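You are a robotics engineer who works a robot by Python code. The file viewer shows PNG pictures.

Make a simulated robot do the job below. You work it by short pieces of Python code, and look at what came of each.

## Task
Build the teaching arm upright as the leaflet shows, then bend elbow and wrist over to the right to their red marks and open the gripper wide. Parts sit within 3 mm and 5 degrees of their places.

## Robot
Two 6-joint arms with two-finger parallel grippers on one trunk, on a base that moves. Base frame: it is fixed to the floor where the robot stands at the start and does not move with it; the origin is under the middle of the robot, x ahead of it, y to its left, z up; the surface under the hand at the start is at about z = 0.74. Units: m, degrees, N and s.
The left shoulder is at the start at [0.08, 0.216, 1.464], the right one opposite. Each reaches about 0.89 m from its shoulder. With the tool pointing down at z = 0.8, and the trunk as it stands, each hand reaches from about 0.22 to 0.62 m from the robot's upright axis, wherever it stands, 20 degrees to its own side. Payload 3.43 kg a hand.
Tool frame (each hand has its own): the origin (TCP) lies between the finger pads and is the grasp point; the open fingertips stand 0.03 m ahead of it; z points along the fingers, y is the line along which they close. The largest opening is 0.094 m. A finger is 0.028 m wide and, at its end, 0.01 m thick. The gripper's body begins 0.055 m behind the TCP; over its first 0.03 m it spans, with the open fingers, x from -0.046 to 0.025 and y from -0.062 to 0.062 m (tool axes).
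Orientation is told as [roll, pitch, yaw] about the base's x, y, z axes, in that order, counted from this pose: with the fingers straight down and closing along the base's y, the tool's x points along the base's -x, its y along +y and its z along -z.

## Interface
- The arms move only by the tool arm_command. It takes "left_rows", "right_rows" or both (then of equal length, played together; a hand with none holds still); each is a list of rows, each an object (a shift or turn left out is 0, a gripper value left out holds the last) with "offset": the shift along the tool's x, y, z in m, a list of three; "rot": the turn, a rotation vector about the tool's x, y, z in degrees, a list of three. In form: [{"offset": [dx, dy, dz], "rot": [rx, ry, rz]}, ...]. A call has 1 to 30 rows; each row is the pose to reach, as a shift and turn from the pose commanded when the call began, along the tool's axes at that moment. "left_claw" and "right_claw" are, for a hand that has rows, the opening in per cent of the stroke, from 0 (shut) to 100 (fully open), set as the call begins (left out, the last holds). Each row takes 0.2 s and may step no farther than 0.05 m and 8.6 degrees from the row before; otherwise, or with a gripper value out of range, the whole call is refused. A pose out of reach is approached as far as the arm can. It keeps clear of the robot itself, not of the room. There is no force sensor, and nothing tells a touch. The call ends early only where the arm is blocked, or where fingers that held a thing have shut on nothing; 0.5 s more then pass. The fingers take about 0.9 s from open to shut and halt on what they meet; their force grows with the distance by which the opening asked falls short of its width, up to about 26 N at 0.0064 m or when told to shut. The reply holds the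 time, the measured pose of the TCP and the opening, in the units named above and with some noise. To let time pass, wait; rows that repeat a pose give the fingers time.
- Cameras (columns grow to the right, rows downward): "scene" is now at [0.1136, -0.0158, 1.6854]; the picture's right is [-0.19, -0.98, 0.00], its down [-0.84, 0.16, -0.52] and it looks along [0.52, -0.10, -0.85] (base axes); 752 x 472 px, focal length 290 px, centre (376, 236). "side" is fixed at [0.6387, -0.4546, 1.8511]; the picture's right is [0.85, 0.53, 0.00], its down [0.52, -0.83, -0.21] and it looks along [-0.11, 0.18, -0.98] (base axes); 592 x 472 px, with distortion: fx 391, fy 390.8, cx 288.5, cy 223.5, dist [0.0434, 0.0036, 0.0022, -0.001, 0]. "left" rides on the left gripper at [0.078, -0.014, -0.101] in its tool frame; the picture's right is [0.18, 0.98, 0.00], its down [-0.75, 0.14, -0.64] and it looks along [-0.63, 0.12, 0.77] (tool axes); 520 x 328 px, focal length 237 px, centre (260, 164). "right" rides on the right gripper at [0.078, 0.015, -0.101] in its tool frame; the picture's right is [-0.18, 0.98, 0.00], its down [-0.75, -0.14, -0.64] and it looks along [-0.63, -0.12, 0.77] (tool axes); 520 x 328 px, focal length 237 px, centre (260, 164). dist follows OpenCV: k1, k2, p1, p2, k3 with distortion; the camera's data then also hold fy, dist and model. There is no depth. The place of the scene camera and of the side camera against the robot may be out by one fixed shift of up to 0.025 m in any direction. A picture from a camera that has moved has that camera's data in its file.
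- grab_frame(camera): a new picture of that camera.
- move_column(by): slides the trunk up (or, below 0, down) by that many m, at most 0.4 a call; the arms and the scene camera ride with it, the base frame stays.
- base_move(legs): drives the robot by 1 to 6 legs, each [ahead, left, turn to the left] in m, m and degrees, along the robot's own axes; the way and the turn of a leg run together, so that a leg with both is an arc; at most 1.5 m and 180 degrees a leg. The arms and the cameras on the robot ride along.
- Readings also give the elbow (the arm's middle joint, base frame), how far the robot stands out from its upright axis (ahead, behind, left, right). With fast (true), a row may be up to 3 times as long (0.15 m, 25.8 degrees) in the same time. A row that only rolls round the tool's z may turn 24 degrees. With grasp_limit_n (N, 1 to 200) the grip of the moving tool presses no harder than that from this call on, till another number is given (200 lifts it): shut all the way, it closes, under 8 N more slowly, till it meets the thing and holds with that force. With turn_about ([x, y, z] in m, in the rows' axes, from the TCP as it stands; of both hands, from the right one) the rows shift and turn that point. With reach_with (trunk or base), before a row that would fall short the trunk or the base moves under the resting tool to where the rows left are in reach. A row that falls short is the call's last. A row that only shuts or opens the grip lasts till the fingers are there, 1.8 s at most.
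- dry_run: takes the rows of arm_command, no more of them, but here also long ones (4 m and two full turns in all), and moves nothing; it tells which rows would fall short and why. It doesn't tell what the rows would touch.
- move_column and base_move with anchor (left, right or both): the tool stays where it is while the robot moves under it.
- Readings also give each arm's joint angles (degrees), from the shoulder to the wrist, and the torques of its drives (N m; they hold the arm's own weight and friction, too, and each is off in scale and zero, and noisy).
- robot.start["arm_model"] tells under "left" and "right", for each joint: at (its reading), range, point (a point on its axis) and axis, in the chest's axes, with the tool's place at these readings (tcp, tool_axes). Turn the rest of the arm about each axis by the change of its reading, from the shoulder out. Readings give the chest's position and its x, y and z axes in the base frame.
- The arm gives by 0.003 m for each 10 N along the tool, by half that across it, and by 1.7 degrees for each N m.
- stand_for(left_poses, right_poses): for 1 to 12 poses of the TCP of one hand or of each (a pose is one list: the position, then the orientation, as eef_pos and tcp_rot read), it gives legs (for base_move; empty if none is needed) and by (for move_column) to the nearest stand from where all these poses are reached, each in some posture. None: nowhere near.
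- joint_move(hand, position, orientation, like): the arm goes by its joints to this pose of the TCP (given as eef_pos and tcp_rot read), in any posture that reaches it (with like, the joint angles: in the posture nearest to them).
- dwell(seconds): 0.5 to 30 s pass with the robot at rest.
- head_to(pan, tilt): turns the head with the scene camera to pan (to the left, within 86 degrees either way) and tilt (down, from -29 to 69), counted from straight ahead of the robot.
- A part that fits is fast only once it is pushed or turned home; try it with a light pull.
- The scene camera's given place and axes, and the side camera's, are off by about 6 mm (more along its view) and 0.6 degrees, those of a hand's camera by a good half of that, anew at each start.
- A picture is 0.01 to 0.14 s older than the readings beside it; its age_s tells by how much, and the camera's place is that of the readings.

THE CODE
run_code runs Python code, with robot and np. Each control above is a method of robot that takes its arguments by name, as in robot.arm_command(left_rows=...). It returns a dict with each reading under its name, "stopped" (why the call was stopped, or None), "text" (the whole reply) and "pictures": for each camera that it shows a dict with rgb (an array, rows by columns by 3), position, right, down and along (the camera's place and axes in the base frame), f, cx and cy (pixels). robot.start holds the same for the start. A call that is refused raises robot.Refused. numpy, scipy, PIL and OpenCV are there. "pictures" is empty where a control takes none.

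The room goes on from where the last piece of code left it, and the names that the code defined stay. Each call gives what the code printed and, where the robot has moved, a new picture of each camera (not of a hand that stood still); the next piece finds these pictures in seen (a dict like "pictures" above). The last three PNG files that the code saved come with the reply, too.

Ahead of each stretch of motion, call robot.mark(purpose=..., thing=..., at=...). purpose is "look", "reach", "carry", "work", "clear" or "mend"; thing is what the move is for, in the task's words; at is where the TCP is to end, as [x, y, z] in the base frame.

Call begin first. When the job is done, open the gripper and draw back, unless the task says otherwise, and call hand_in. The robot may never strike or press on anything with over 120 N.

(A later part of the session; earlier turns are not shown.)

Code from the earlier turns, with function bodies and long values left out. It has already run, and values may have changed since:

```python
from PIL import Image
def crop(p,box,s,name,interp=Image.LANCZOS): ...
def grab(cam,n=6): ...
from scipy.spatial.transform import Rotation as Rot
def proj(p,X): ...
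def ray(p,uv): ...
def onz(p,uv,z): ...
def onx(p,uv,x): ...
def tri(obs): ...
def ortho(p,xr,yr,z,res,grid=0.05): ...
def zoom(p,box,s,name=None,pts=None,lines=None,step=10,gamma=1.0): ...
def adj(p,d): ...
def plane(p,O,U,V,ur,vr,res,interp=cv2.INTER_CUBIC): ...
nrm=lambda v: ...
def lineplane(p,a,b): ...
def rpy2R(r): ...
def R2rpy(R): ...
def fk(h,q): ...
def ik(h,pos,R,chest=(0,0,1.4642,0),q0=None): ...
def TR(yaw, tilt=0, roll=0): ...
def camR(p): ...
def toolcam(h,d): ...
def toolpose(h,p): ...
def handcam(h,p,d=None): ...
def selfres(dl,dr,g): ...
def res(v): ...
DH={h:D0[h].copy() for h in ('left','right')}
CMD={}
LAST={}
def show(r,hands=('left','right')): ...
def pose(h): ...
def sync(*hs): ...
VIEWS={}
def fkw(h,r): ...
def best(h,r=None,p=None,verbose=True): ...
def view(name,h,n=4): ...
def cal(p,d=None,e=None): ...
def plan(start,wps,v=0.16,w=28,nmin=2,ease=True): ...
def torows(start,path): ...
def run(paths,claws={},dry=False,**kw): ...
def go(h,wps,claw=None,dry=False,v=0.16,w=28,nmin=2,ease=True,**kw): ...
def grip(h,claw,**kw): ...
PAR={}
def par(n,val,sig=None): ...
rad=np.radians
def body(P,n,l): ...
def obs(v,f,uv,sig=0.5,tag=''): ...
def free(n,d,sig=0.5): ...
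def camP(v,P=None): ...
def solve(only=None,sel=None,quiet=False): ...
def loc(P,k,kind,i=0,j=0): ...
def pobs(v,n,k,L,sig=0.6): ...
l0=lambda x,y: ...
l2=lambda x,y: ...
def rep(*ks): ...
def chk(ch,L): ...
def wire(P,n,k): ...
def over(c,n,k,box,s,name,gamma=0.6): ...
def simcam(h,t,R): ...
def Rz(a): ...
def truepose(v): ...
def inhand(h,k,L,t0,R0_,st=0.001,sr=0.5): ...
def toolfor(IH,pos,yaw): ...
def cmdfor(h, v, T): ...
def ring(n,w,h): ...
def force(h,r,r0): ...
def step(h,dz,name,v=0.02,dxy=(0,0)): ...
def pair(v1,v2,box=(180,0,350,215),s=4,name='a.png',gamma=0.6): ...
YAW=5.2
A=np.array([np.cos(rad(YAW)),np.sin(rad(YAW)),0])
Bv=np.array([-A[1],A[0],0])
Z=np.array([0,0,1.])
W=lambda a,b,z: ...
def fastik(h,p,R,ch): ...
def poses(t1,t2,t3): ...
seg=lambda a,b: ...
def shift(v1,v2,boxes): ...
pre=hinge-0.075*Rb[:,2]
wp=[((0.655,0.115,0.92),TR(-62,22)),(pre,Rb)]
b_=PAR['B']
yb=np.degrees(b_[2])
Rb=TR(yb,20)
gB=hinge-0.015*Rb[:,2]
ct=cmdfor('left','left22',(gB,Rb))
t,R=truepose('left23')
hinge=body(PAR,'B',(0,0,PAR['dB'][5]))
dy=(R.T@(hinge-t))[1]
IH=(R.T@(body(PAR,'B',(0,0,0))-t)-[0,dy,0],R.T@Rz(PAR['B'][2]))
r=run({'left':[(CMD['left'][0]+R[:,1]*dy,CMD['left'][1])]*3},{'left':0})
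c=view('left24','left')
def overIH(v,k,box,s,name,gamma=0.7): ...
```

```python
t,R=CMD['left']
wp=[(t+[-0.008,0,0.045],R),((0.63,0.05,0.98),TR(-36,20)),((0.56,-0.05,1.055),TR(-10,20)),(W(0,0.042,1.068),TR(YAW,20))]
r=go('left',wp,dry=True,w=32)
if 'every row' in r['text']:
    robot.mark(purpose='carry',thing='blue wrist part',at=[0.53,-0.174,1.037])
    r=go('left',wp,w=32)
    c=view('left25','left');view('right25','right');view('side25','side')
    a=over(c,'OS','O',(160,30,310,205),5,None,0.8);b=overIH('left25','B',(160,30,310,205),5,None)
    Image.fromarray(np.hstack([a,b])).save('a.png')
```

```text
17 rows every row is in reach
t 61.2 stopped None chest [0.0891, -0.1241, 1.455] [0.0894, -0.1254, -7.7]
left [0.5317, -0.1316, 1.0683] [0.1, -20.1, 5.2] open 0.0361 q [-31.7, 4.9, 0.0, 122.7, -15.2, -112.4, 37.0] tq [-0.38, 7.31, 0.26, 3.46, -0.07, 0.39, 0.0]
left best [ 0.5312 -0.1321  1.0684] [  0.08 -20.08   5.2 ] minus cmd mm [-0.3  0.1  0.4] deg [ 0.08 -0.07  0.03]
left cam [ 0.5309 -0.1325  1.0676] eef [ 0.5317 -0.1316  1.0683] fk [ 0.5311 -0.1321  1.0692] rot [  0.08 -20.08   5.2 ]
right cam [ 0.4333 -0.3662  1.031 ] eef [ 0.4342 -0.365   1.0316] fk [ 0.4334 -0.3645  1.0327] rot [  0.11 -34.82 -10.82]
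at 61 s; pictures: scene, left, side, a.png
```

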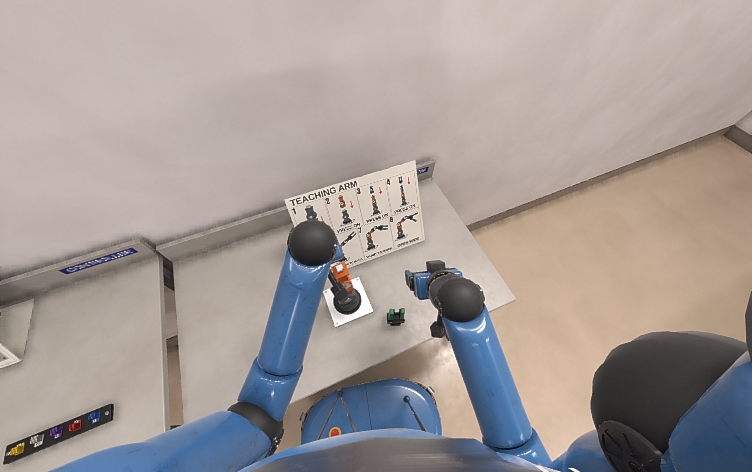

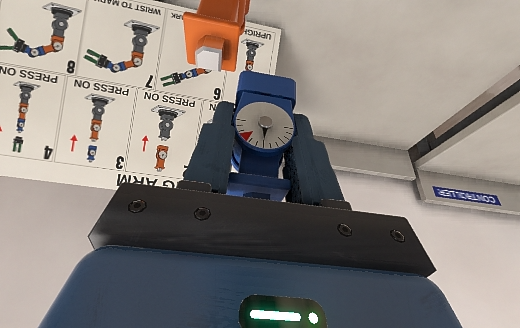

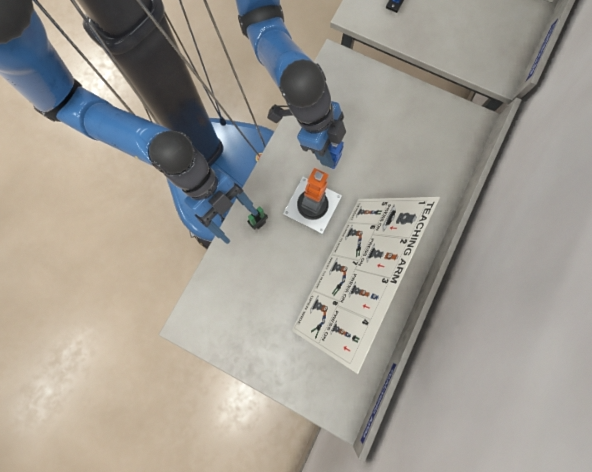

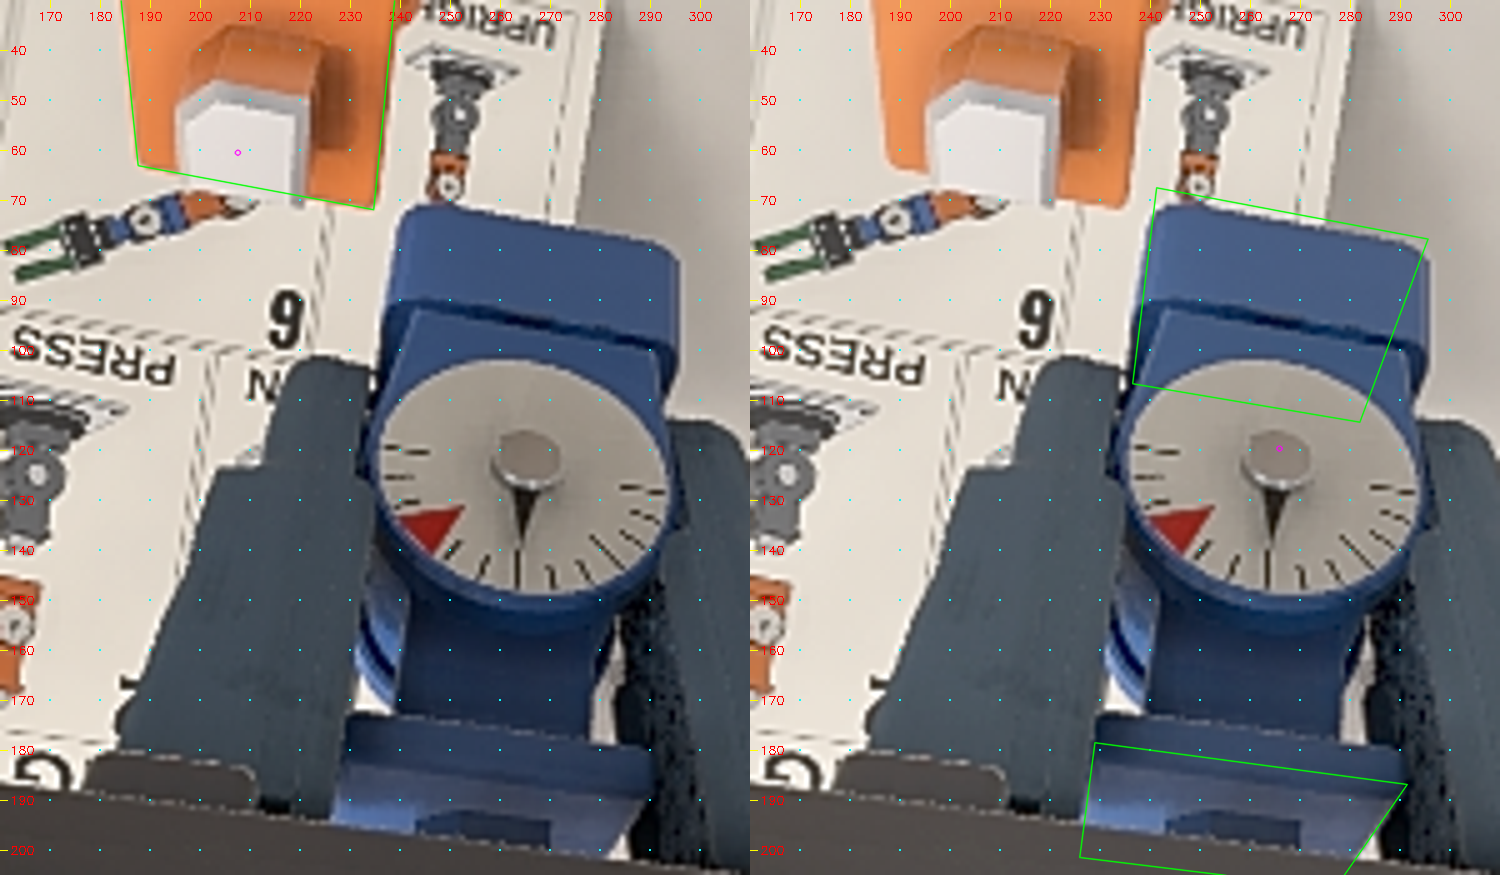

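```python
IH=inhand('left','B',[('fl',-1,-1,(228,181.4)),('fl',-1,1,(290.8,189.6)),('hub',0,0,(265.4,121.6)),('bot',-1,-1,(240.7,69.7)),('bot',-1,1,(295.5,79.6))],*IH,st=0.0007,sr=0.3)
pobs('left25','OS','O',[('fl',1,1,(235,72)),('fl',1,-1,(187.5,63.2)),('peg',0,0,(207.7,60.2))],0.5)
solve(only=['OS','e_left25']);rep('OS','e_left25')
os_=PAR['OS'];ztop=os_[3]+PAR['dO'][2];zseat=os_[3]+PAR['dO'][1];print(ztop,zseat)
T=toolfor(IH,(os_[0],os_[1],ztop+0.004),os_[2]);ct=cmdfor('left','left25',T);print(T[0],ct[0],R2rpy(ct[1]))
r=go('left',[(ct[0]+[0,0.007,0.006],ct[1]),ct],v=0.07)
c=view('left26','left');t,R=truepose('left26');print('bottom',t+R@IH[0],Rot.from_matrix(R@IH[1]).as_euler('xyz',degrees=True))
a=over(c,'OS','O',(215,10,325,205),5,None,0.8);b=overIH('left26','B',(215,10,325,205),5,None)
Image.fromarray(np.hstack([a,b])).save('a.png')
c=view('right26','right');zoom(c,(400,0,520,200),4,'b.png');
```

```text
in-hand change [-0.0009 -0.0002 -0.0009] [-0.0625  0.0172 -0.0337] res [ 0.2 -0.3  0.  -0.2 -0.1  0.3  0.2 -0.3 -0.3 -0. ]
rms 0.557948248138671
  outlier right8 peg0c [340.3  27. ] [ 0.3 -1.1]
OS [ 0.5344 -0.1736  5.2105  0.875 ]
e_left25 [ 0.0001 -0.     -0.      0.0002  0.0008  0.0006]
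0.9985733188039085 0.9823390867747992
[ 0.5273 -0.1741  1.0571] [ 0.5275 -0.1742  1.0567] [ -0.2427 -19.8689   5.013 ]
t 62.6 stopped None chest [0.0892, -0.1243, 1.455] [0.0894, -0.1254, -7.7]
left [0.5266, -0.1744, 1.0564] [-0.3, -19.9, 4.8] open 0.0361 q [-37.0, 7.5, 0.0, 116.9, -15.9, -110.3, 42.2] tq [-0.2, 8.05, 0.37, 3.74, -0.1, 0.5, 0.0]
left best [ 0.527  -0.1751  1.056 ] [ -0.24 -19.88   4.81] minus cmd mm [-0.5 -0.9 -0.8] deg [ 0.   -0.01 -0.2 ]
left cam [ 0.5272 -0.1759  1.0548] eef [ 0.5266 -0.1744  1.0564] fk [ 0.5273 -0.1749  1.0568] rot [ -0.24 -19.88   4.81]
bottom [ 0.5341 -0.1747  1.0015] [-0.0746  0.0612  4.9777]
right cam [ 0.4334 -0.3664  1.0309] eef [ 0.4343 -0.3652  1.0315] fk [ 0.4335 -0.3646  1.0327] rot [  0.12 -34.82 -10.82]
at 63 s; pictures: scene, left, side, a.png, b.png
```

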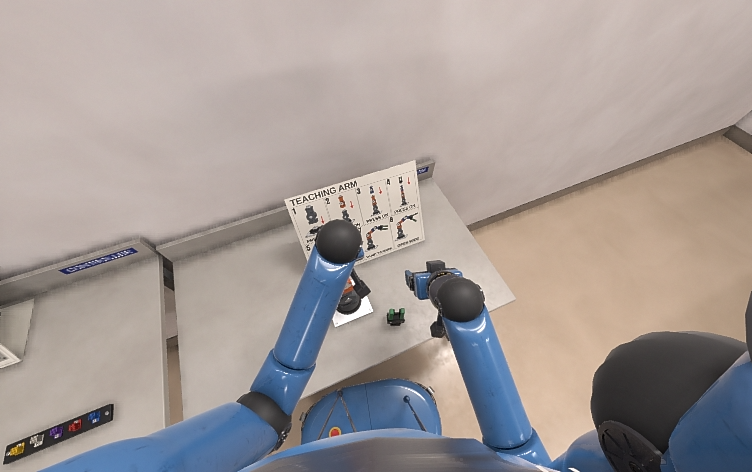

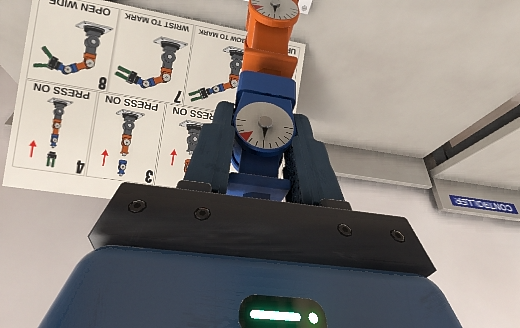

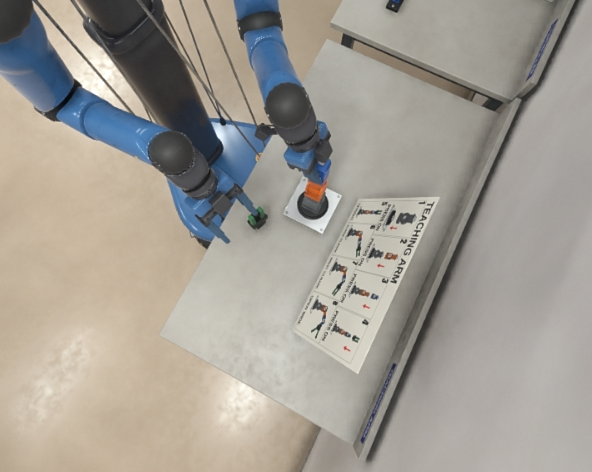

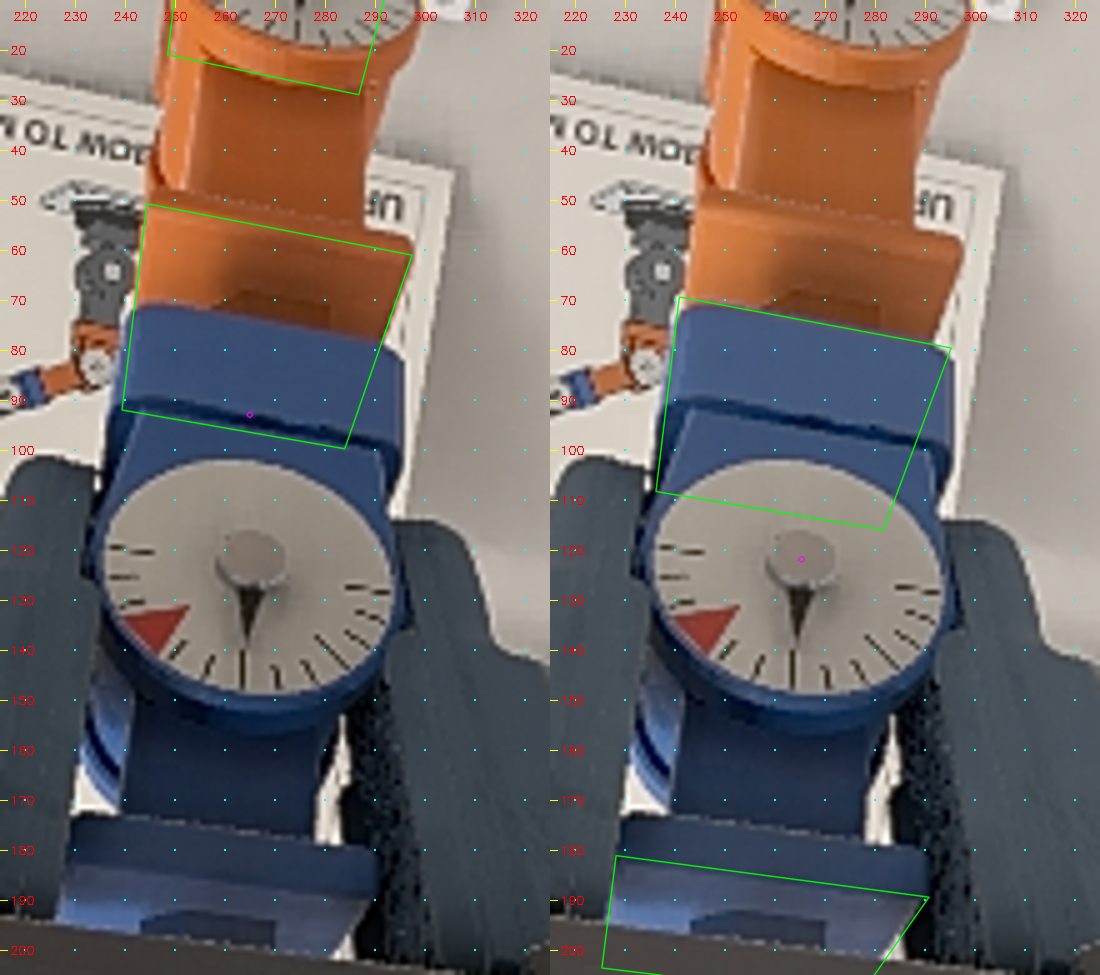

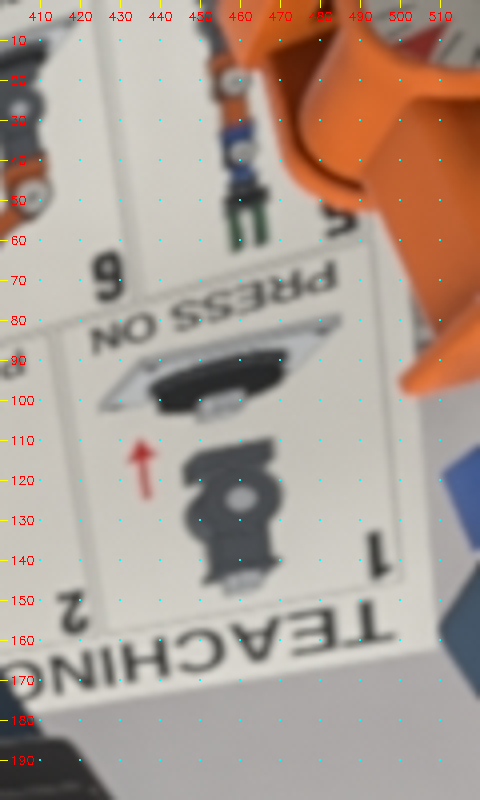

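```python
r0=LAST['r']
robot.mark(purpose='work',thing='blue wrist part: press it onto the orange part',at=[0.5273,-0.174,1.037])
H=CMD['left'][0]+[0.0003,0.001,0];Rh=Rz(rad(0.2))@CMD['left'][1]
r=go('left',[(H+[0,0,-0.0015],Rh),(H+[0,0,-0.0275],None)],v=0.02);force('left',r,r0)
c=view('left27','left');t,R=truepose('left27');print('bottom',t+R@IH[0],Rot.from_matrix(R@IH[1]).as_euler('xyz',degrees=True))
print('dial shift',shift('left26','left27',[(240,110,290,146)]))
pair('left26','left27',(215,0,325,205),5,gamma=0.7)
c=view('right27','right');pair('right26','right27',(440,40,520,180),6,'b.png',0.8)
```

```text
t 64.7 stopped None chest [0.0857, -0.1242, 1.4551] [0.0894, -0.1253, -7.7]
left [0.5261, -0.1754, 1.0396] [-0.5, -20.4, 5.4] open 0.036 q [-36.9, 6.2, 0.0, 114.9, -15.7, -106.8, 43.6] tq [-0.69, 1.52, 0.53, -2.2, 0.94, -0.17, 0.05]
left best [ 0.5261 -0.1745  1.0392] [ -0.56 -20.34   5.45] minus cmd mm [-1.7 -1.3  9.9] deg [-0.25 -0.5   0.13]
force by hand ~ [  0.4  -1.8 -17.7]
left cam [ 0.5261 -0.1732  1.038 ] eef [ 0.5261 -0.1754  1.0396] fk [ 0.5262 -0.1748  1.0399] rot [ -0.56 -20.34   5.45]
bottom [ 0.5336 -0.1743  0.9847] [-0.3728 -0.397   5.514 ]
dial shift [(0.04, -0.05, 0.98)]
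right cam [ 0.4319 -0.3651  1.0327] eef [ 0.4316 -0.3645  1.0323] fk [ 0.4303 -0.3648  1.0326] rot [  0.08 -34.88 -10.83]
at 65 s; pictures: scene, left, side, a.png, b.png
```

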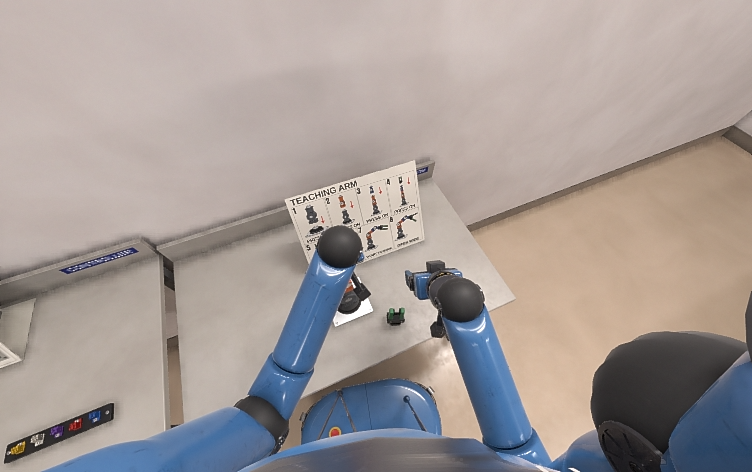

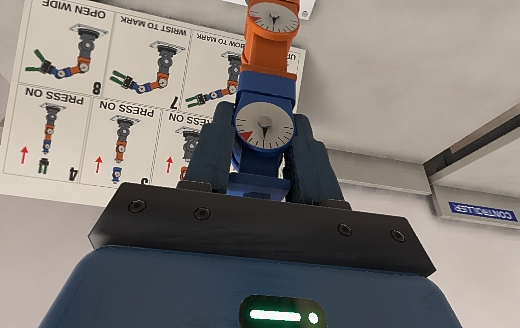

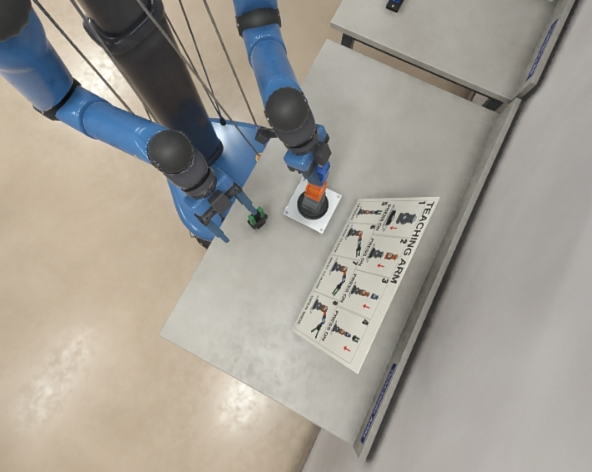

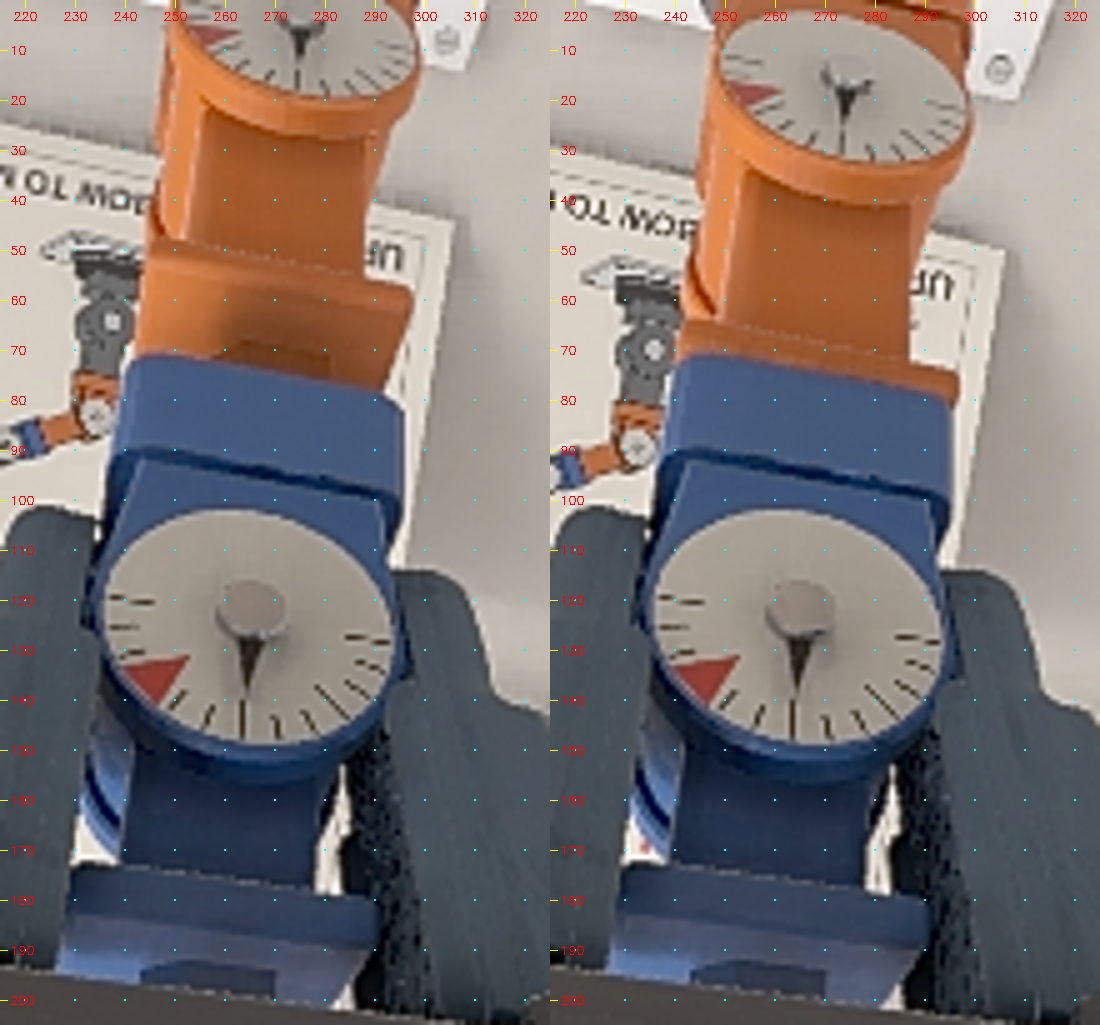

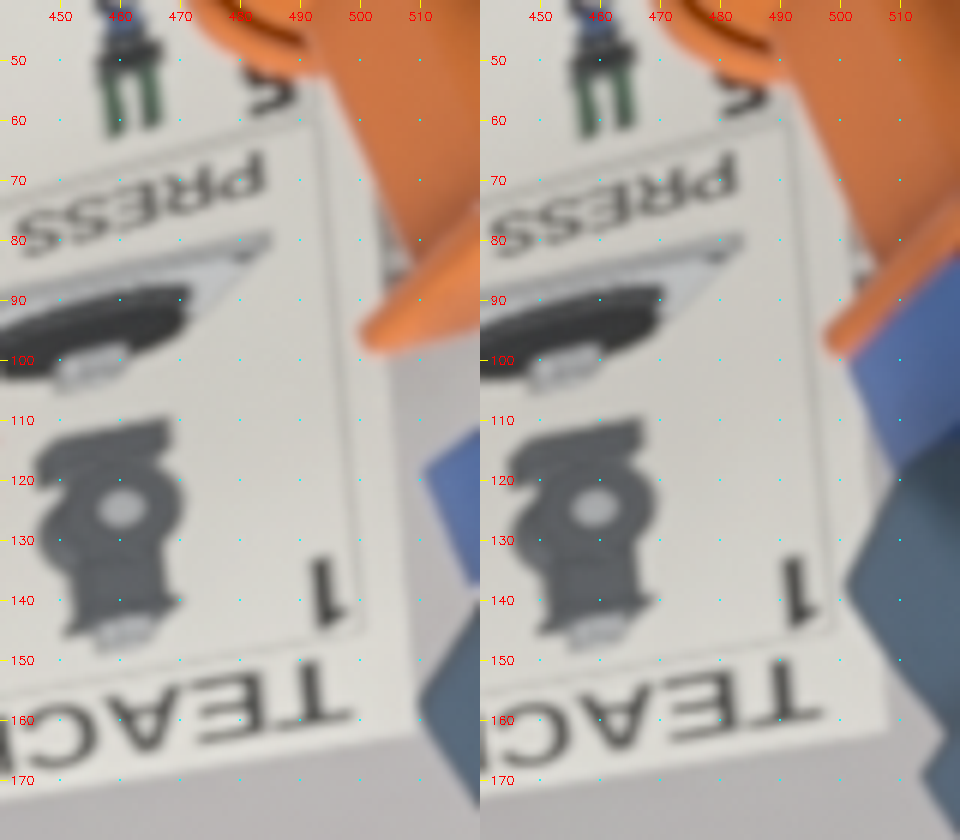

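```python
robot.mark(purpose='work',thing='blue wrist part: light pull to check the fit',at=[0.5273,-0.174,1.042])
c=step('left',0.0145,'left28',v=0.03)
print('shift blue dial, seam, orange dial',shift('left27','left28',[(240,110,290,146),(236,58,300,85),(250,5,298,32)]))
pair('left27','left28',(225,0,315,110),8,gamma=0.7)
```

```text
t 65.6 stopped None chest [0.0893, -0.1253, 1.4537] [0.0894, -0.1254, -7.7]
left [0.5264, -0.1753, 1.0398] [-0.2, -19.6, 5.5] open 0.036 q [-37.0, 6.3, 0.0, 115.3, -15.6, -107.9, 43.6] tq [0.34, 10.15, 0.54, 5.53, -1.6, 1.09, -0.03]
left best [ 0.5259 -0.1748  1.0389] [ -0.25 -19.59   5.47] minus cmd mm [-1.9 -1.6 -4.8] deg [-0.03  0.27  0.25]
force by hand ~ [3.2 2.2 5.7]
left cam [ 0.5253 -0.1742  1.0377] eef [ 0.5264 -0.1753  1.0398] fk [ 0.5259 -0.1749  1.0393] rot [ -0.25 -19.59   5.47]
bottom [ 0.5326 -0.1744  0.9843] [-0.0807  0.3488  5.6354]
shift blue dial, seam, orange dial [(0.04, -0.16, 0.97), (-0.89, 0.65, 0.95), (-1.09, 0.98, 0.95)]
at 66 s; pictures: scene, side, a.png
```

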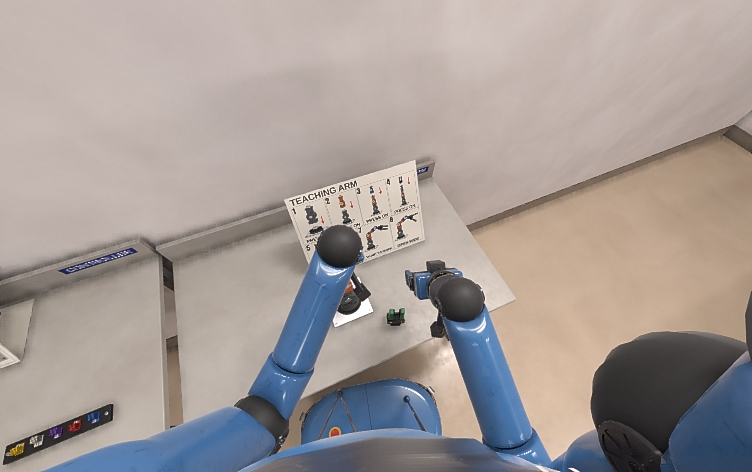

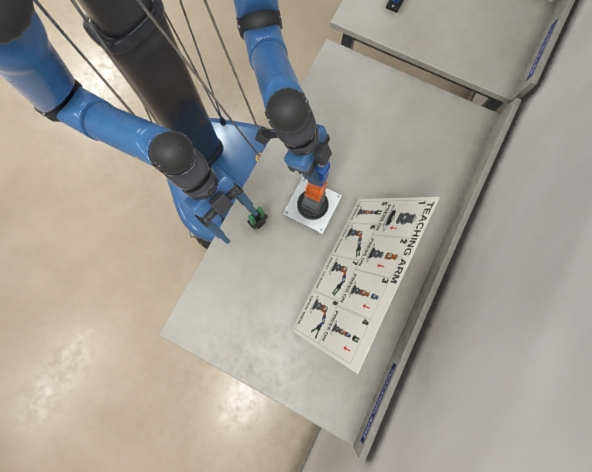

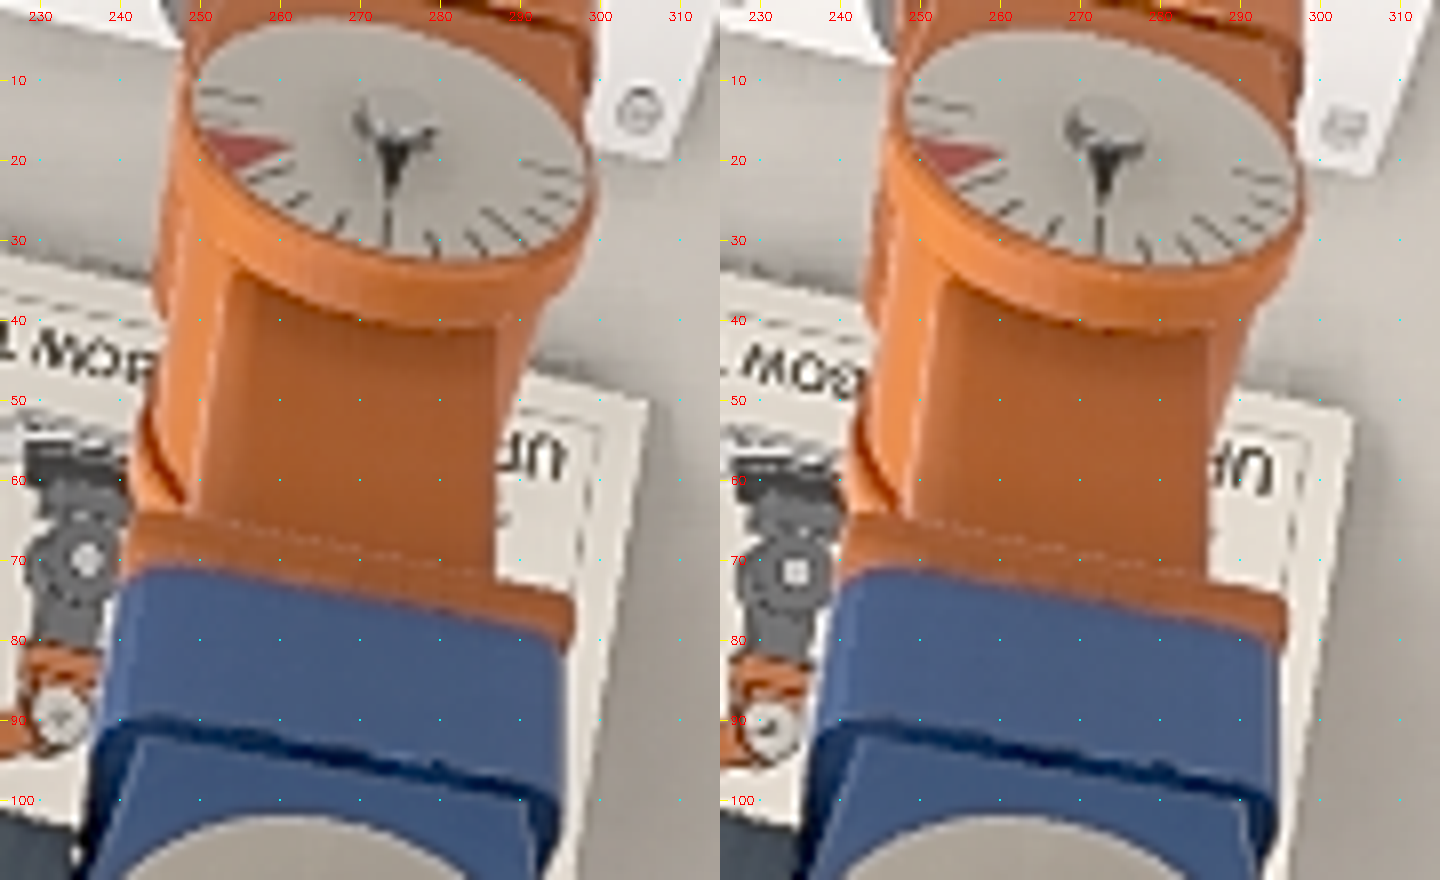

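```python
t,R=CMD['left'];t=t+[-0.0005,-0.0005,-0.004]
park=(0.475,0.03,1.04)
wp=[(t+[-0.052,-0.004,0.012],TR(5,27)),((0.465,-0.09,1.05),TR(-12,38)),(park,TR(-42,45))]
r=go('left',wp,dry=True)
if 'every row' in r['text']:
    robot.mark(purpose='clear',thing='blue wrist part',at=list(park))
    r=run({'left':[(t,R)]},{'left':100})
    if r['left_opening']>0.06:
        r=go('left',wp,w=32)
        c=view('left29','left');view('side29','side');view('scene29','scene');view('right29','right')
        par('BS',[0.5344,-0.1736,rad(5.2),0.9845],[0.001,0.001,rad(0.3),0.002])
        a=zoom(VIEWS['side29'],(235,195,285,240),14,gamma=0.6);b=zoom(VIEWS['scene29'],(372,295,422,340),14,gamma=0.6)
        Image.fromarray(np.hstack([a,b])).save('a.png')
        a=zoom(VIEWS['side4'],(235,195,285,240),14,gamma=0.6);b=zoom(VIEWS['scene13'],(357,315,407,360),14,gamma=0.6)
        Image.fromarray(np.hstack([a,b])).save('b.png')
        zoom(VIEWS['right0'],(270,5,345,70),14,'c.png',gamma=0.5);
```

```text
13 rows left hand would fall short: row 12, 13 (row 12: the arm would meet the robot's body; short by 0.006 m and 2.0 degrees; no clear posture reaches the last pose from here; it does with the base 0.071 m ahead and 0.071 to the left; it does with the tool turned by [2.0, 13.0, -7.0] degrees about the base axes; with reach_with the robot looks for a place from which the rows are in reach)
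at 66 s; pictures: scene, side
```

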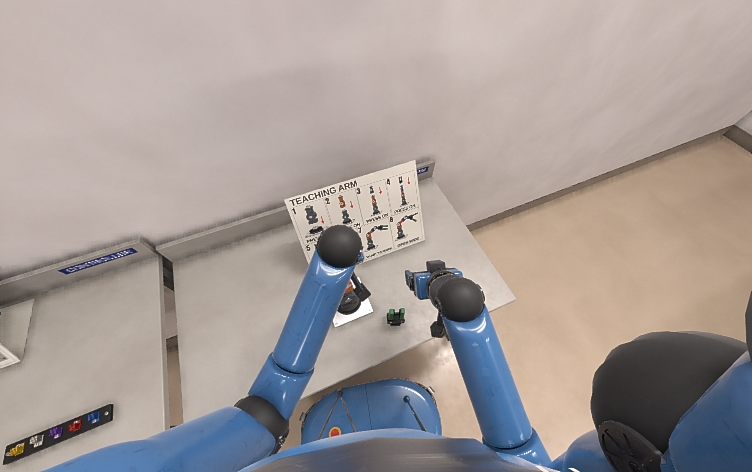

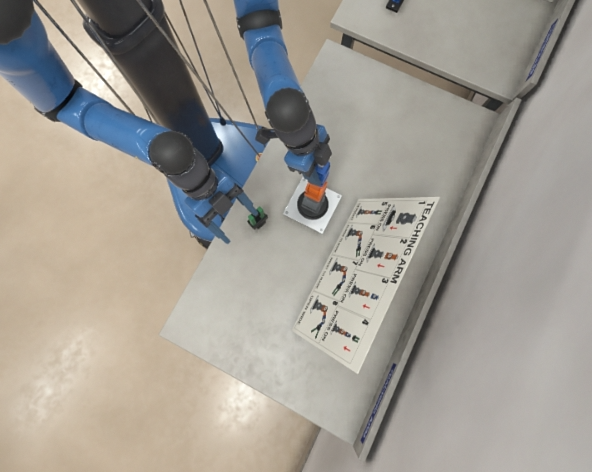

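```python
def dr(h,L):
    r=robot.dry_run(**{h+'_rows':torows(CMD[h],[(np.array(p,float),R) for p,R in L])});print(r['text'][:420]);return 'every row' in r['text']
for park,Rp in [((0.50,0.02,1.04),TR(-38,42)),((0.49,0.01,1.04),TR(-32,42))]:
    dr('left',wp[:2]+[(park,Rp)])
E=W(-0.0009,0.0005,0.9195)
def chain(t1,t2,d,l1=0.1045):
    u=lambda a:Z*np.cos(rad(a))-Bv*np.sin(rad(a));return E+l1*u(t1)+d*u(t1+t2)
for tl in (30,):
    dr('right',[((0.39,-0.30,0.87),TR(-11,tl)),((0.42,-0.30,0.785),TR(-11,tl)),((0.43,-0.29,0.9),TR(-8,tl)),(W(-0.01,-0.05,1.14),TR(YAW,tl)),(W(-0.01,0,1.11),TR(YAW,tl))])
    dr('right',[(W(-0.01,-0.2,1.14),TR(YAW,tl)),(chain(60,0,0.07),TR(YAW,90,60)),(chain(60,45,0.07),TR(YAW,90,105)),(chain(60,45,0.12)-0.06*A,TR(YAW,90,105))])
for ch in [(0.0893,-0.125,1.454,-7.7),(0.02,-0.115,1.454,-7.7),(0.0,-0.05,1.454,0)]:
    print(ch);q=None
    for n,p,R in [('place',W(-0.01,0,1.11),TR(YAW,30)),('pre',chain(0,0,0.07)-0.03*A,TR(YAW,60)),('0',chain(0,0,0.07),TR(YAW,90,0)),('30',chain(30,0,0.07),TR(YAW,90,30)),('60',chain(60,0,0.07),TR(YAW,90,60)),('80',chain(60,20,0.07),TR(YAW,90,80)),('105',chain(60,45,0.07),TR(YAW,90,105)),('back',chain(60,45,0.07)-0.06*A,TR(YAW,90,105)),('back2',chain(60,45,0.12)-0.06*A,TR(YAW,90,105)),('jaw',chain(60,45,0.12)-0.02*A,TR(YAW,90,105))]:
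        q,e,pp=ik('right',p,R,ch,q);print('  ',n,q,e,np.round(pp[3],2))
```

```text
every row is in reach
every row is in reach
right hand would fall short: row 4, 5 (row 4: the arm would meet the other arm; short by 0.095 m and 4.0 degrees; no clear posture reaches the last pose from here; it does with the base 0.0 m ahead and 0.1 to the left; with reach_with the robot looks for a place from which the rows are in reach)
every row is in reach
(0.0893, -0.125, 1.454, -7.7)
   place [ -37.9    5.5    0.   127.7  -12.6 -105.2   18.6] 0.0 [ 0.2  -0.31  1.1 ]
   pre [-47.5 -15.    0.  130.2 -33.  -64.4  34.7] 0.0 [ 0.09 -0.39  1.09]
   0 [-47.2 -17.3   0.  113.4 -81.2 -34.7  79.3] 0.0 [ 0.08 -0.4   1.1 ]
   30 [-27.2 -22.9   0.  113.2 -88.8 -14.3 118.7] 0.0 [ 0.04 -0.38  1.11]
   60 [ -9.6 -21.8   0.  100.7 -16.9  11.5  76.6] 0.0 [ 0.04 -0.35  1.1 ]
   80 [ -7.2 -20.5   0.   95.5 -21.   16.  100.2] 0.0 [ 0.05 -0.35  1.1 ]
   105 [ -7.6 -18.5   0.   88.1 -14.9  21.  119. ] 0.0 [ 0.06 -0.35  1.1 ]
   back [ -5.4 -26.9   0.   93.4 -18.2  24.6 121.6] 0.0 [ 0.01 -0.34  1.11]
   back2 [ 12.1 -24.    0.   89.  -47.9  34.7 147.3] 0.0 [ 0.03 -0.31  1.11]
   jaw [  7.1 -18.8   0.   85.7 -43.   30.2 143.8] 0.0 [ 0.06 -0.33  1.1 ]
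(0.02, -0.115, 1.454, -7.7)
   place [ -31.4   13.4    0.   117.    -9.3 -101.5   14.3] 0.0 [ 0.18 -0.29  1.11]
   pre [-37.4  -6.6   0.  122.7 -24.3 -60.8  25.2] 0.0 [ 0.07 -0.34  1.09]
   0 [-37.2  -9.1   0.  106.4 -74.3 -25.3  72.8] 0.0 [ 0.05 -0.35  1.09]
   30 [-20.4 -12.8   0.  105.5 -70.2  -7.9 100. ] 0.0 [ 0.03 -0.35  1.09]
   60 [ -7.  -11.3   0.   92.5 -34.2  10.5  93.8] 0.0 [ 0.04 -0.34  1.09]
   80 [ -5.3 -10.    0.   87.1 -30.9  14.9 110.1] 0.0 [ 0.04 -0.34  1.09]
   105 [ -5.5  -8.1   0.   79.5 -22.   20.  125.8] 0.0 [ 0.06 -0.34  1.09]
   back [ -3.5 -17.    0.   87.  -25.9  22.  129.2] 0.0 [-0.   -0.33  1.1 ]
   back2 [  8.6 -14.1   0.   82.2 -46.4  30.3 147.2] 0.0 [ 0.02 -0.32  1.09]
   jaw [  5.4  -8.5   0.   77.2 -42.4  27.8 143.9] 0.0 [ 0.05 -0.34  1.09]
(0.0, -0.05, 1.454, 0)
   place [ -13.3    8.9    0.   123.2   -4.1 -102.4    6.2] 0.0 [ 0.17 -0.24  1.1 ]
   pre [-16.5 -12.7   0.  128.3 -11.7 -56.7  12.2] 0.0 [ 0.04 -0.28  1.09]
   0 [-16.3 -15.1   0.  111.6 -60.  -12.9  59.4] 0.0 [ 0.02 -0.28  1.09]
   30 [   3.   -15.3    0.   107.6 -105.6    8.5  135.7] 0.0 [ 0.02 -0.26  1.09]
   60 [ 16.3 -11.    0.   92.3 -68.9  23.1 127.3] 0.0 [ 0.05 -0.26  1.09]
   80 [ 17.9  -9.5   0.   86.6 -62.4  26.2 139.8] 0.0 [ 0.06 -0.26  1.09]
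   105 [ 17.6  -7.6   0.   79.  -52.8  29.1 154. ] 0.0 [ 0.07 -0.26  1.09]
   back [ 23.6 -15.8   0.   86.1 -58.5  34.4 158.4] 0.0 [ 0.02 -0.24  1.1 ]
   back2 [ 33.3 -10.8   0.   79.3 -65.3  43.2 162.7] 0.0 [ 0.05 -0.25  1.09]
   jaw [ 28.3  -5.8   0.   74.6 -61.3  38.9 159.9] 0.0 [ 0.08 -0.27  1.09]
at 66 s; pictures: scene, side
```

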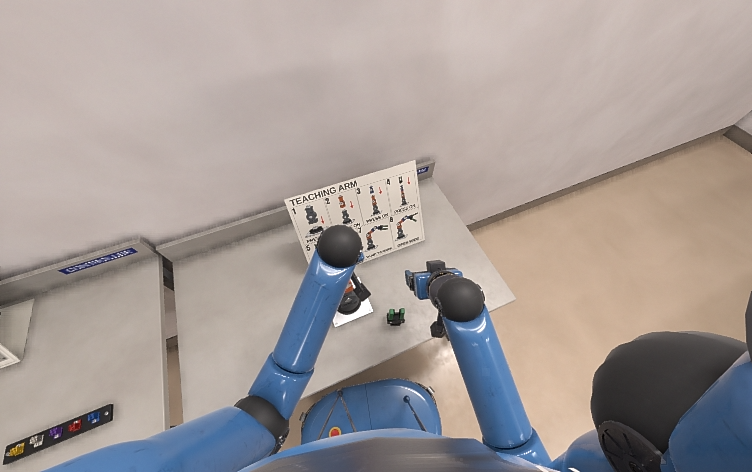

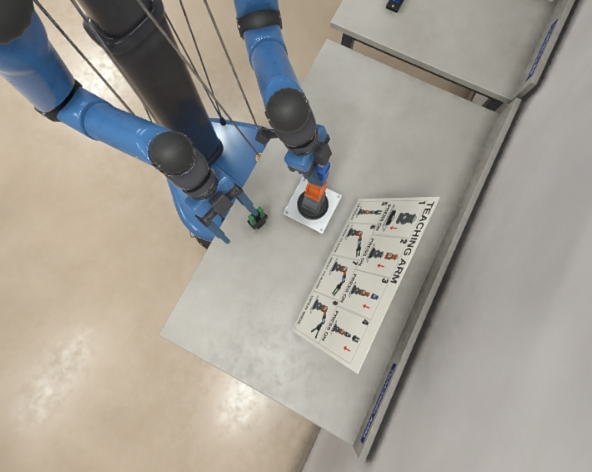

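```python
park=(0.50,0.02,1.04)
wp=wp[:2]+[(park,TR(-38,42))]
robot.mark(purpose='clear',thing='blue wrist part',at=list(park))
r=run({'left':[(t,R)]},{'left':100})
if r['left_opening']>0.06:
    r=go('left',wp,w=32)
    c=view('left29','left');view('side29','side');view('scene29','scene');view('right29','right')
    par('BS',[0.5344,-0.1736,rad(5.2),0.9845],[0.001,0.001,rad(0.3),0.002])
    a=zoom(VIEWS['side29'],(235,195,285,240),14,gamma=0.6);b=zoom(VIEWS['scene29'],(372,295,422,340),14,gamma=0.6)
    a2=zoom(VIEWS['side4'],(235,195,285,240),14,gamma=0.6);b2=zoom(VIEWS['scene13'],(357,315,407,360),14,gamma=0.6)
    Image.fromarray(np.vstack([np.hstack([a,b]),np.hstack([a2,b2])])).save('a.png')
    zoom(VIEWS['right0'],(270,5,345,70),14,'c.png',gamma=0.5);
```

```text
Traceback (most recent call last):
  File "code53", line 5, in <module>
    r=run({'left':[(t,R)]},{'left':100})
  File "code15", line 24, in run
    r=robot.arm_command(**args,**kw)
Refused: row 1 steps farther than a row can; nothing moved
at 66 s; pictures: scene, side
```

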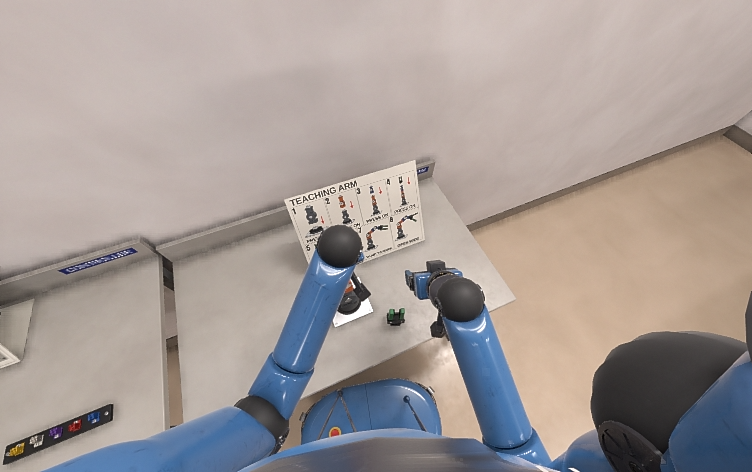

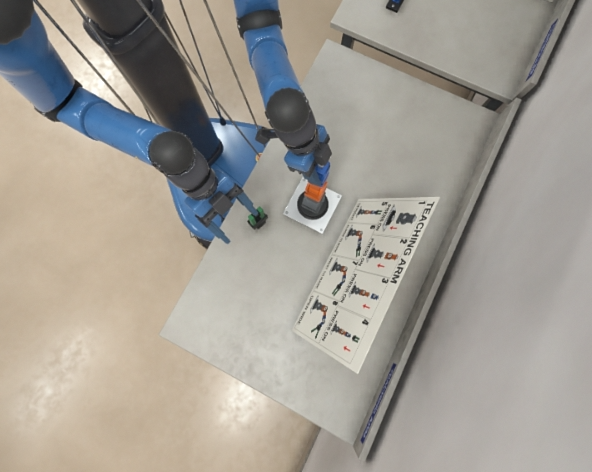

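```python
t,R=CMD['left'];t=t+[-0.0005,-0.0005,-0.004];print(t,R2rpy(R))
wp=[(t+[-0.052,-0.004,0.012],TR(5,27)),((0.465,-0.09,1.05),TR(-12,38)),(park,TR(-38,42))]
r=run({'left':[(t,R)]},{'left':100})
if r['left_opening']>0.06:
    r=go('left',wp,w=32)
    c=view('left29','left');view('side29','side');view('scene29','scene');view('right29','right')
    par('BS',[0.5344,-0.1736,rad(5.2),0.9845],[0.001,0.001,rad(0.3),0.002])
    a=zoom(VIEWS['side29'],(235,195,285,240),14,gamma=0.6);b=zoom(VIEWS['scene29'],(372,295,422,340),14,gamma=0.6)
    a2=zoom(VIEWS['side4'],(235,195,285,240),14,gamma=0.6);b2=zoom(VIEWS['scene13'],(357,315,407,360),14,gamma=0.6)
    Image.fromarray(np.vstack([np.hstack([a,b]),np.hstack([a2,b2])])).save('a.png')
    zoom(VIEWS['right0'],(270,5,345,70),14,'c.png',gamma=0.5);
```

```text
[ 0.5273 -0.1737  1.0397] [ -0.2427 -19.8689   5.213 ]
t 66.7 stopped None chest [0.0886, -0.124, 1.454] [0.0895, -0.1254, -7.7]
left [0.5261, -0.175, 1.0395] [-0.5, -19.9, 5.3] open 0.0939 q [-36.9, 6.2, 0.0, 115.3, -15.5, -107.4, 43.4] tq [-0.4, 7.46, 0.43, 3.6, -0.23, 0.4, -0.02]
left best [ 0.5263 -0.1747  1.0395] [ -0.52 -19.93   5.28] minus cmd mm [-1.  -1.1 -0.2] deg [-0.25 -0.08 -0.03]
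t 69.4 stopped None chest [0.0887, -0.1237, 1.454] [0.0895, -0.1254, -7.7]
left [0.501, 0.021, 1.0386] [-0.1, -42.3, -38.2] open 0.0939 q [16.0, -23.7, 0.0, 135.4, 29.6, -81.0, -42.9] tq [-0.57, 0.98, 0.24, 3.85, 0.79, 0.75, 0.05]
left best [0.5003 0.0213 1.0388] [ -0.11 -42.3  -38.15] minus cmd mm [ 0.3  1.3 -1.2] deg [-0.25 -0.19 -0.22]
left cam [0.4999 0.0209 1.0391] eef [0.501  0.021  1.0386] fk [0.5    0.0218 1.0388] rot [ -0.11 -42.3  -38.15]
right cam [ 0.4338 -0.3658  1.0296] eef [ 0.4332 -0.3655  1.032 ] fk [ 0.4331 -0.3641  1.0318] rot [  0.13 -34.86 -10.88]
at 69 s; pictures: scene, left, side, a.png, c.png
```

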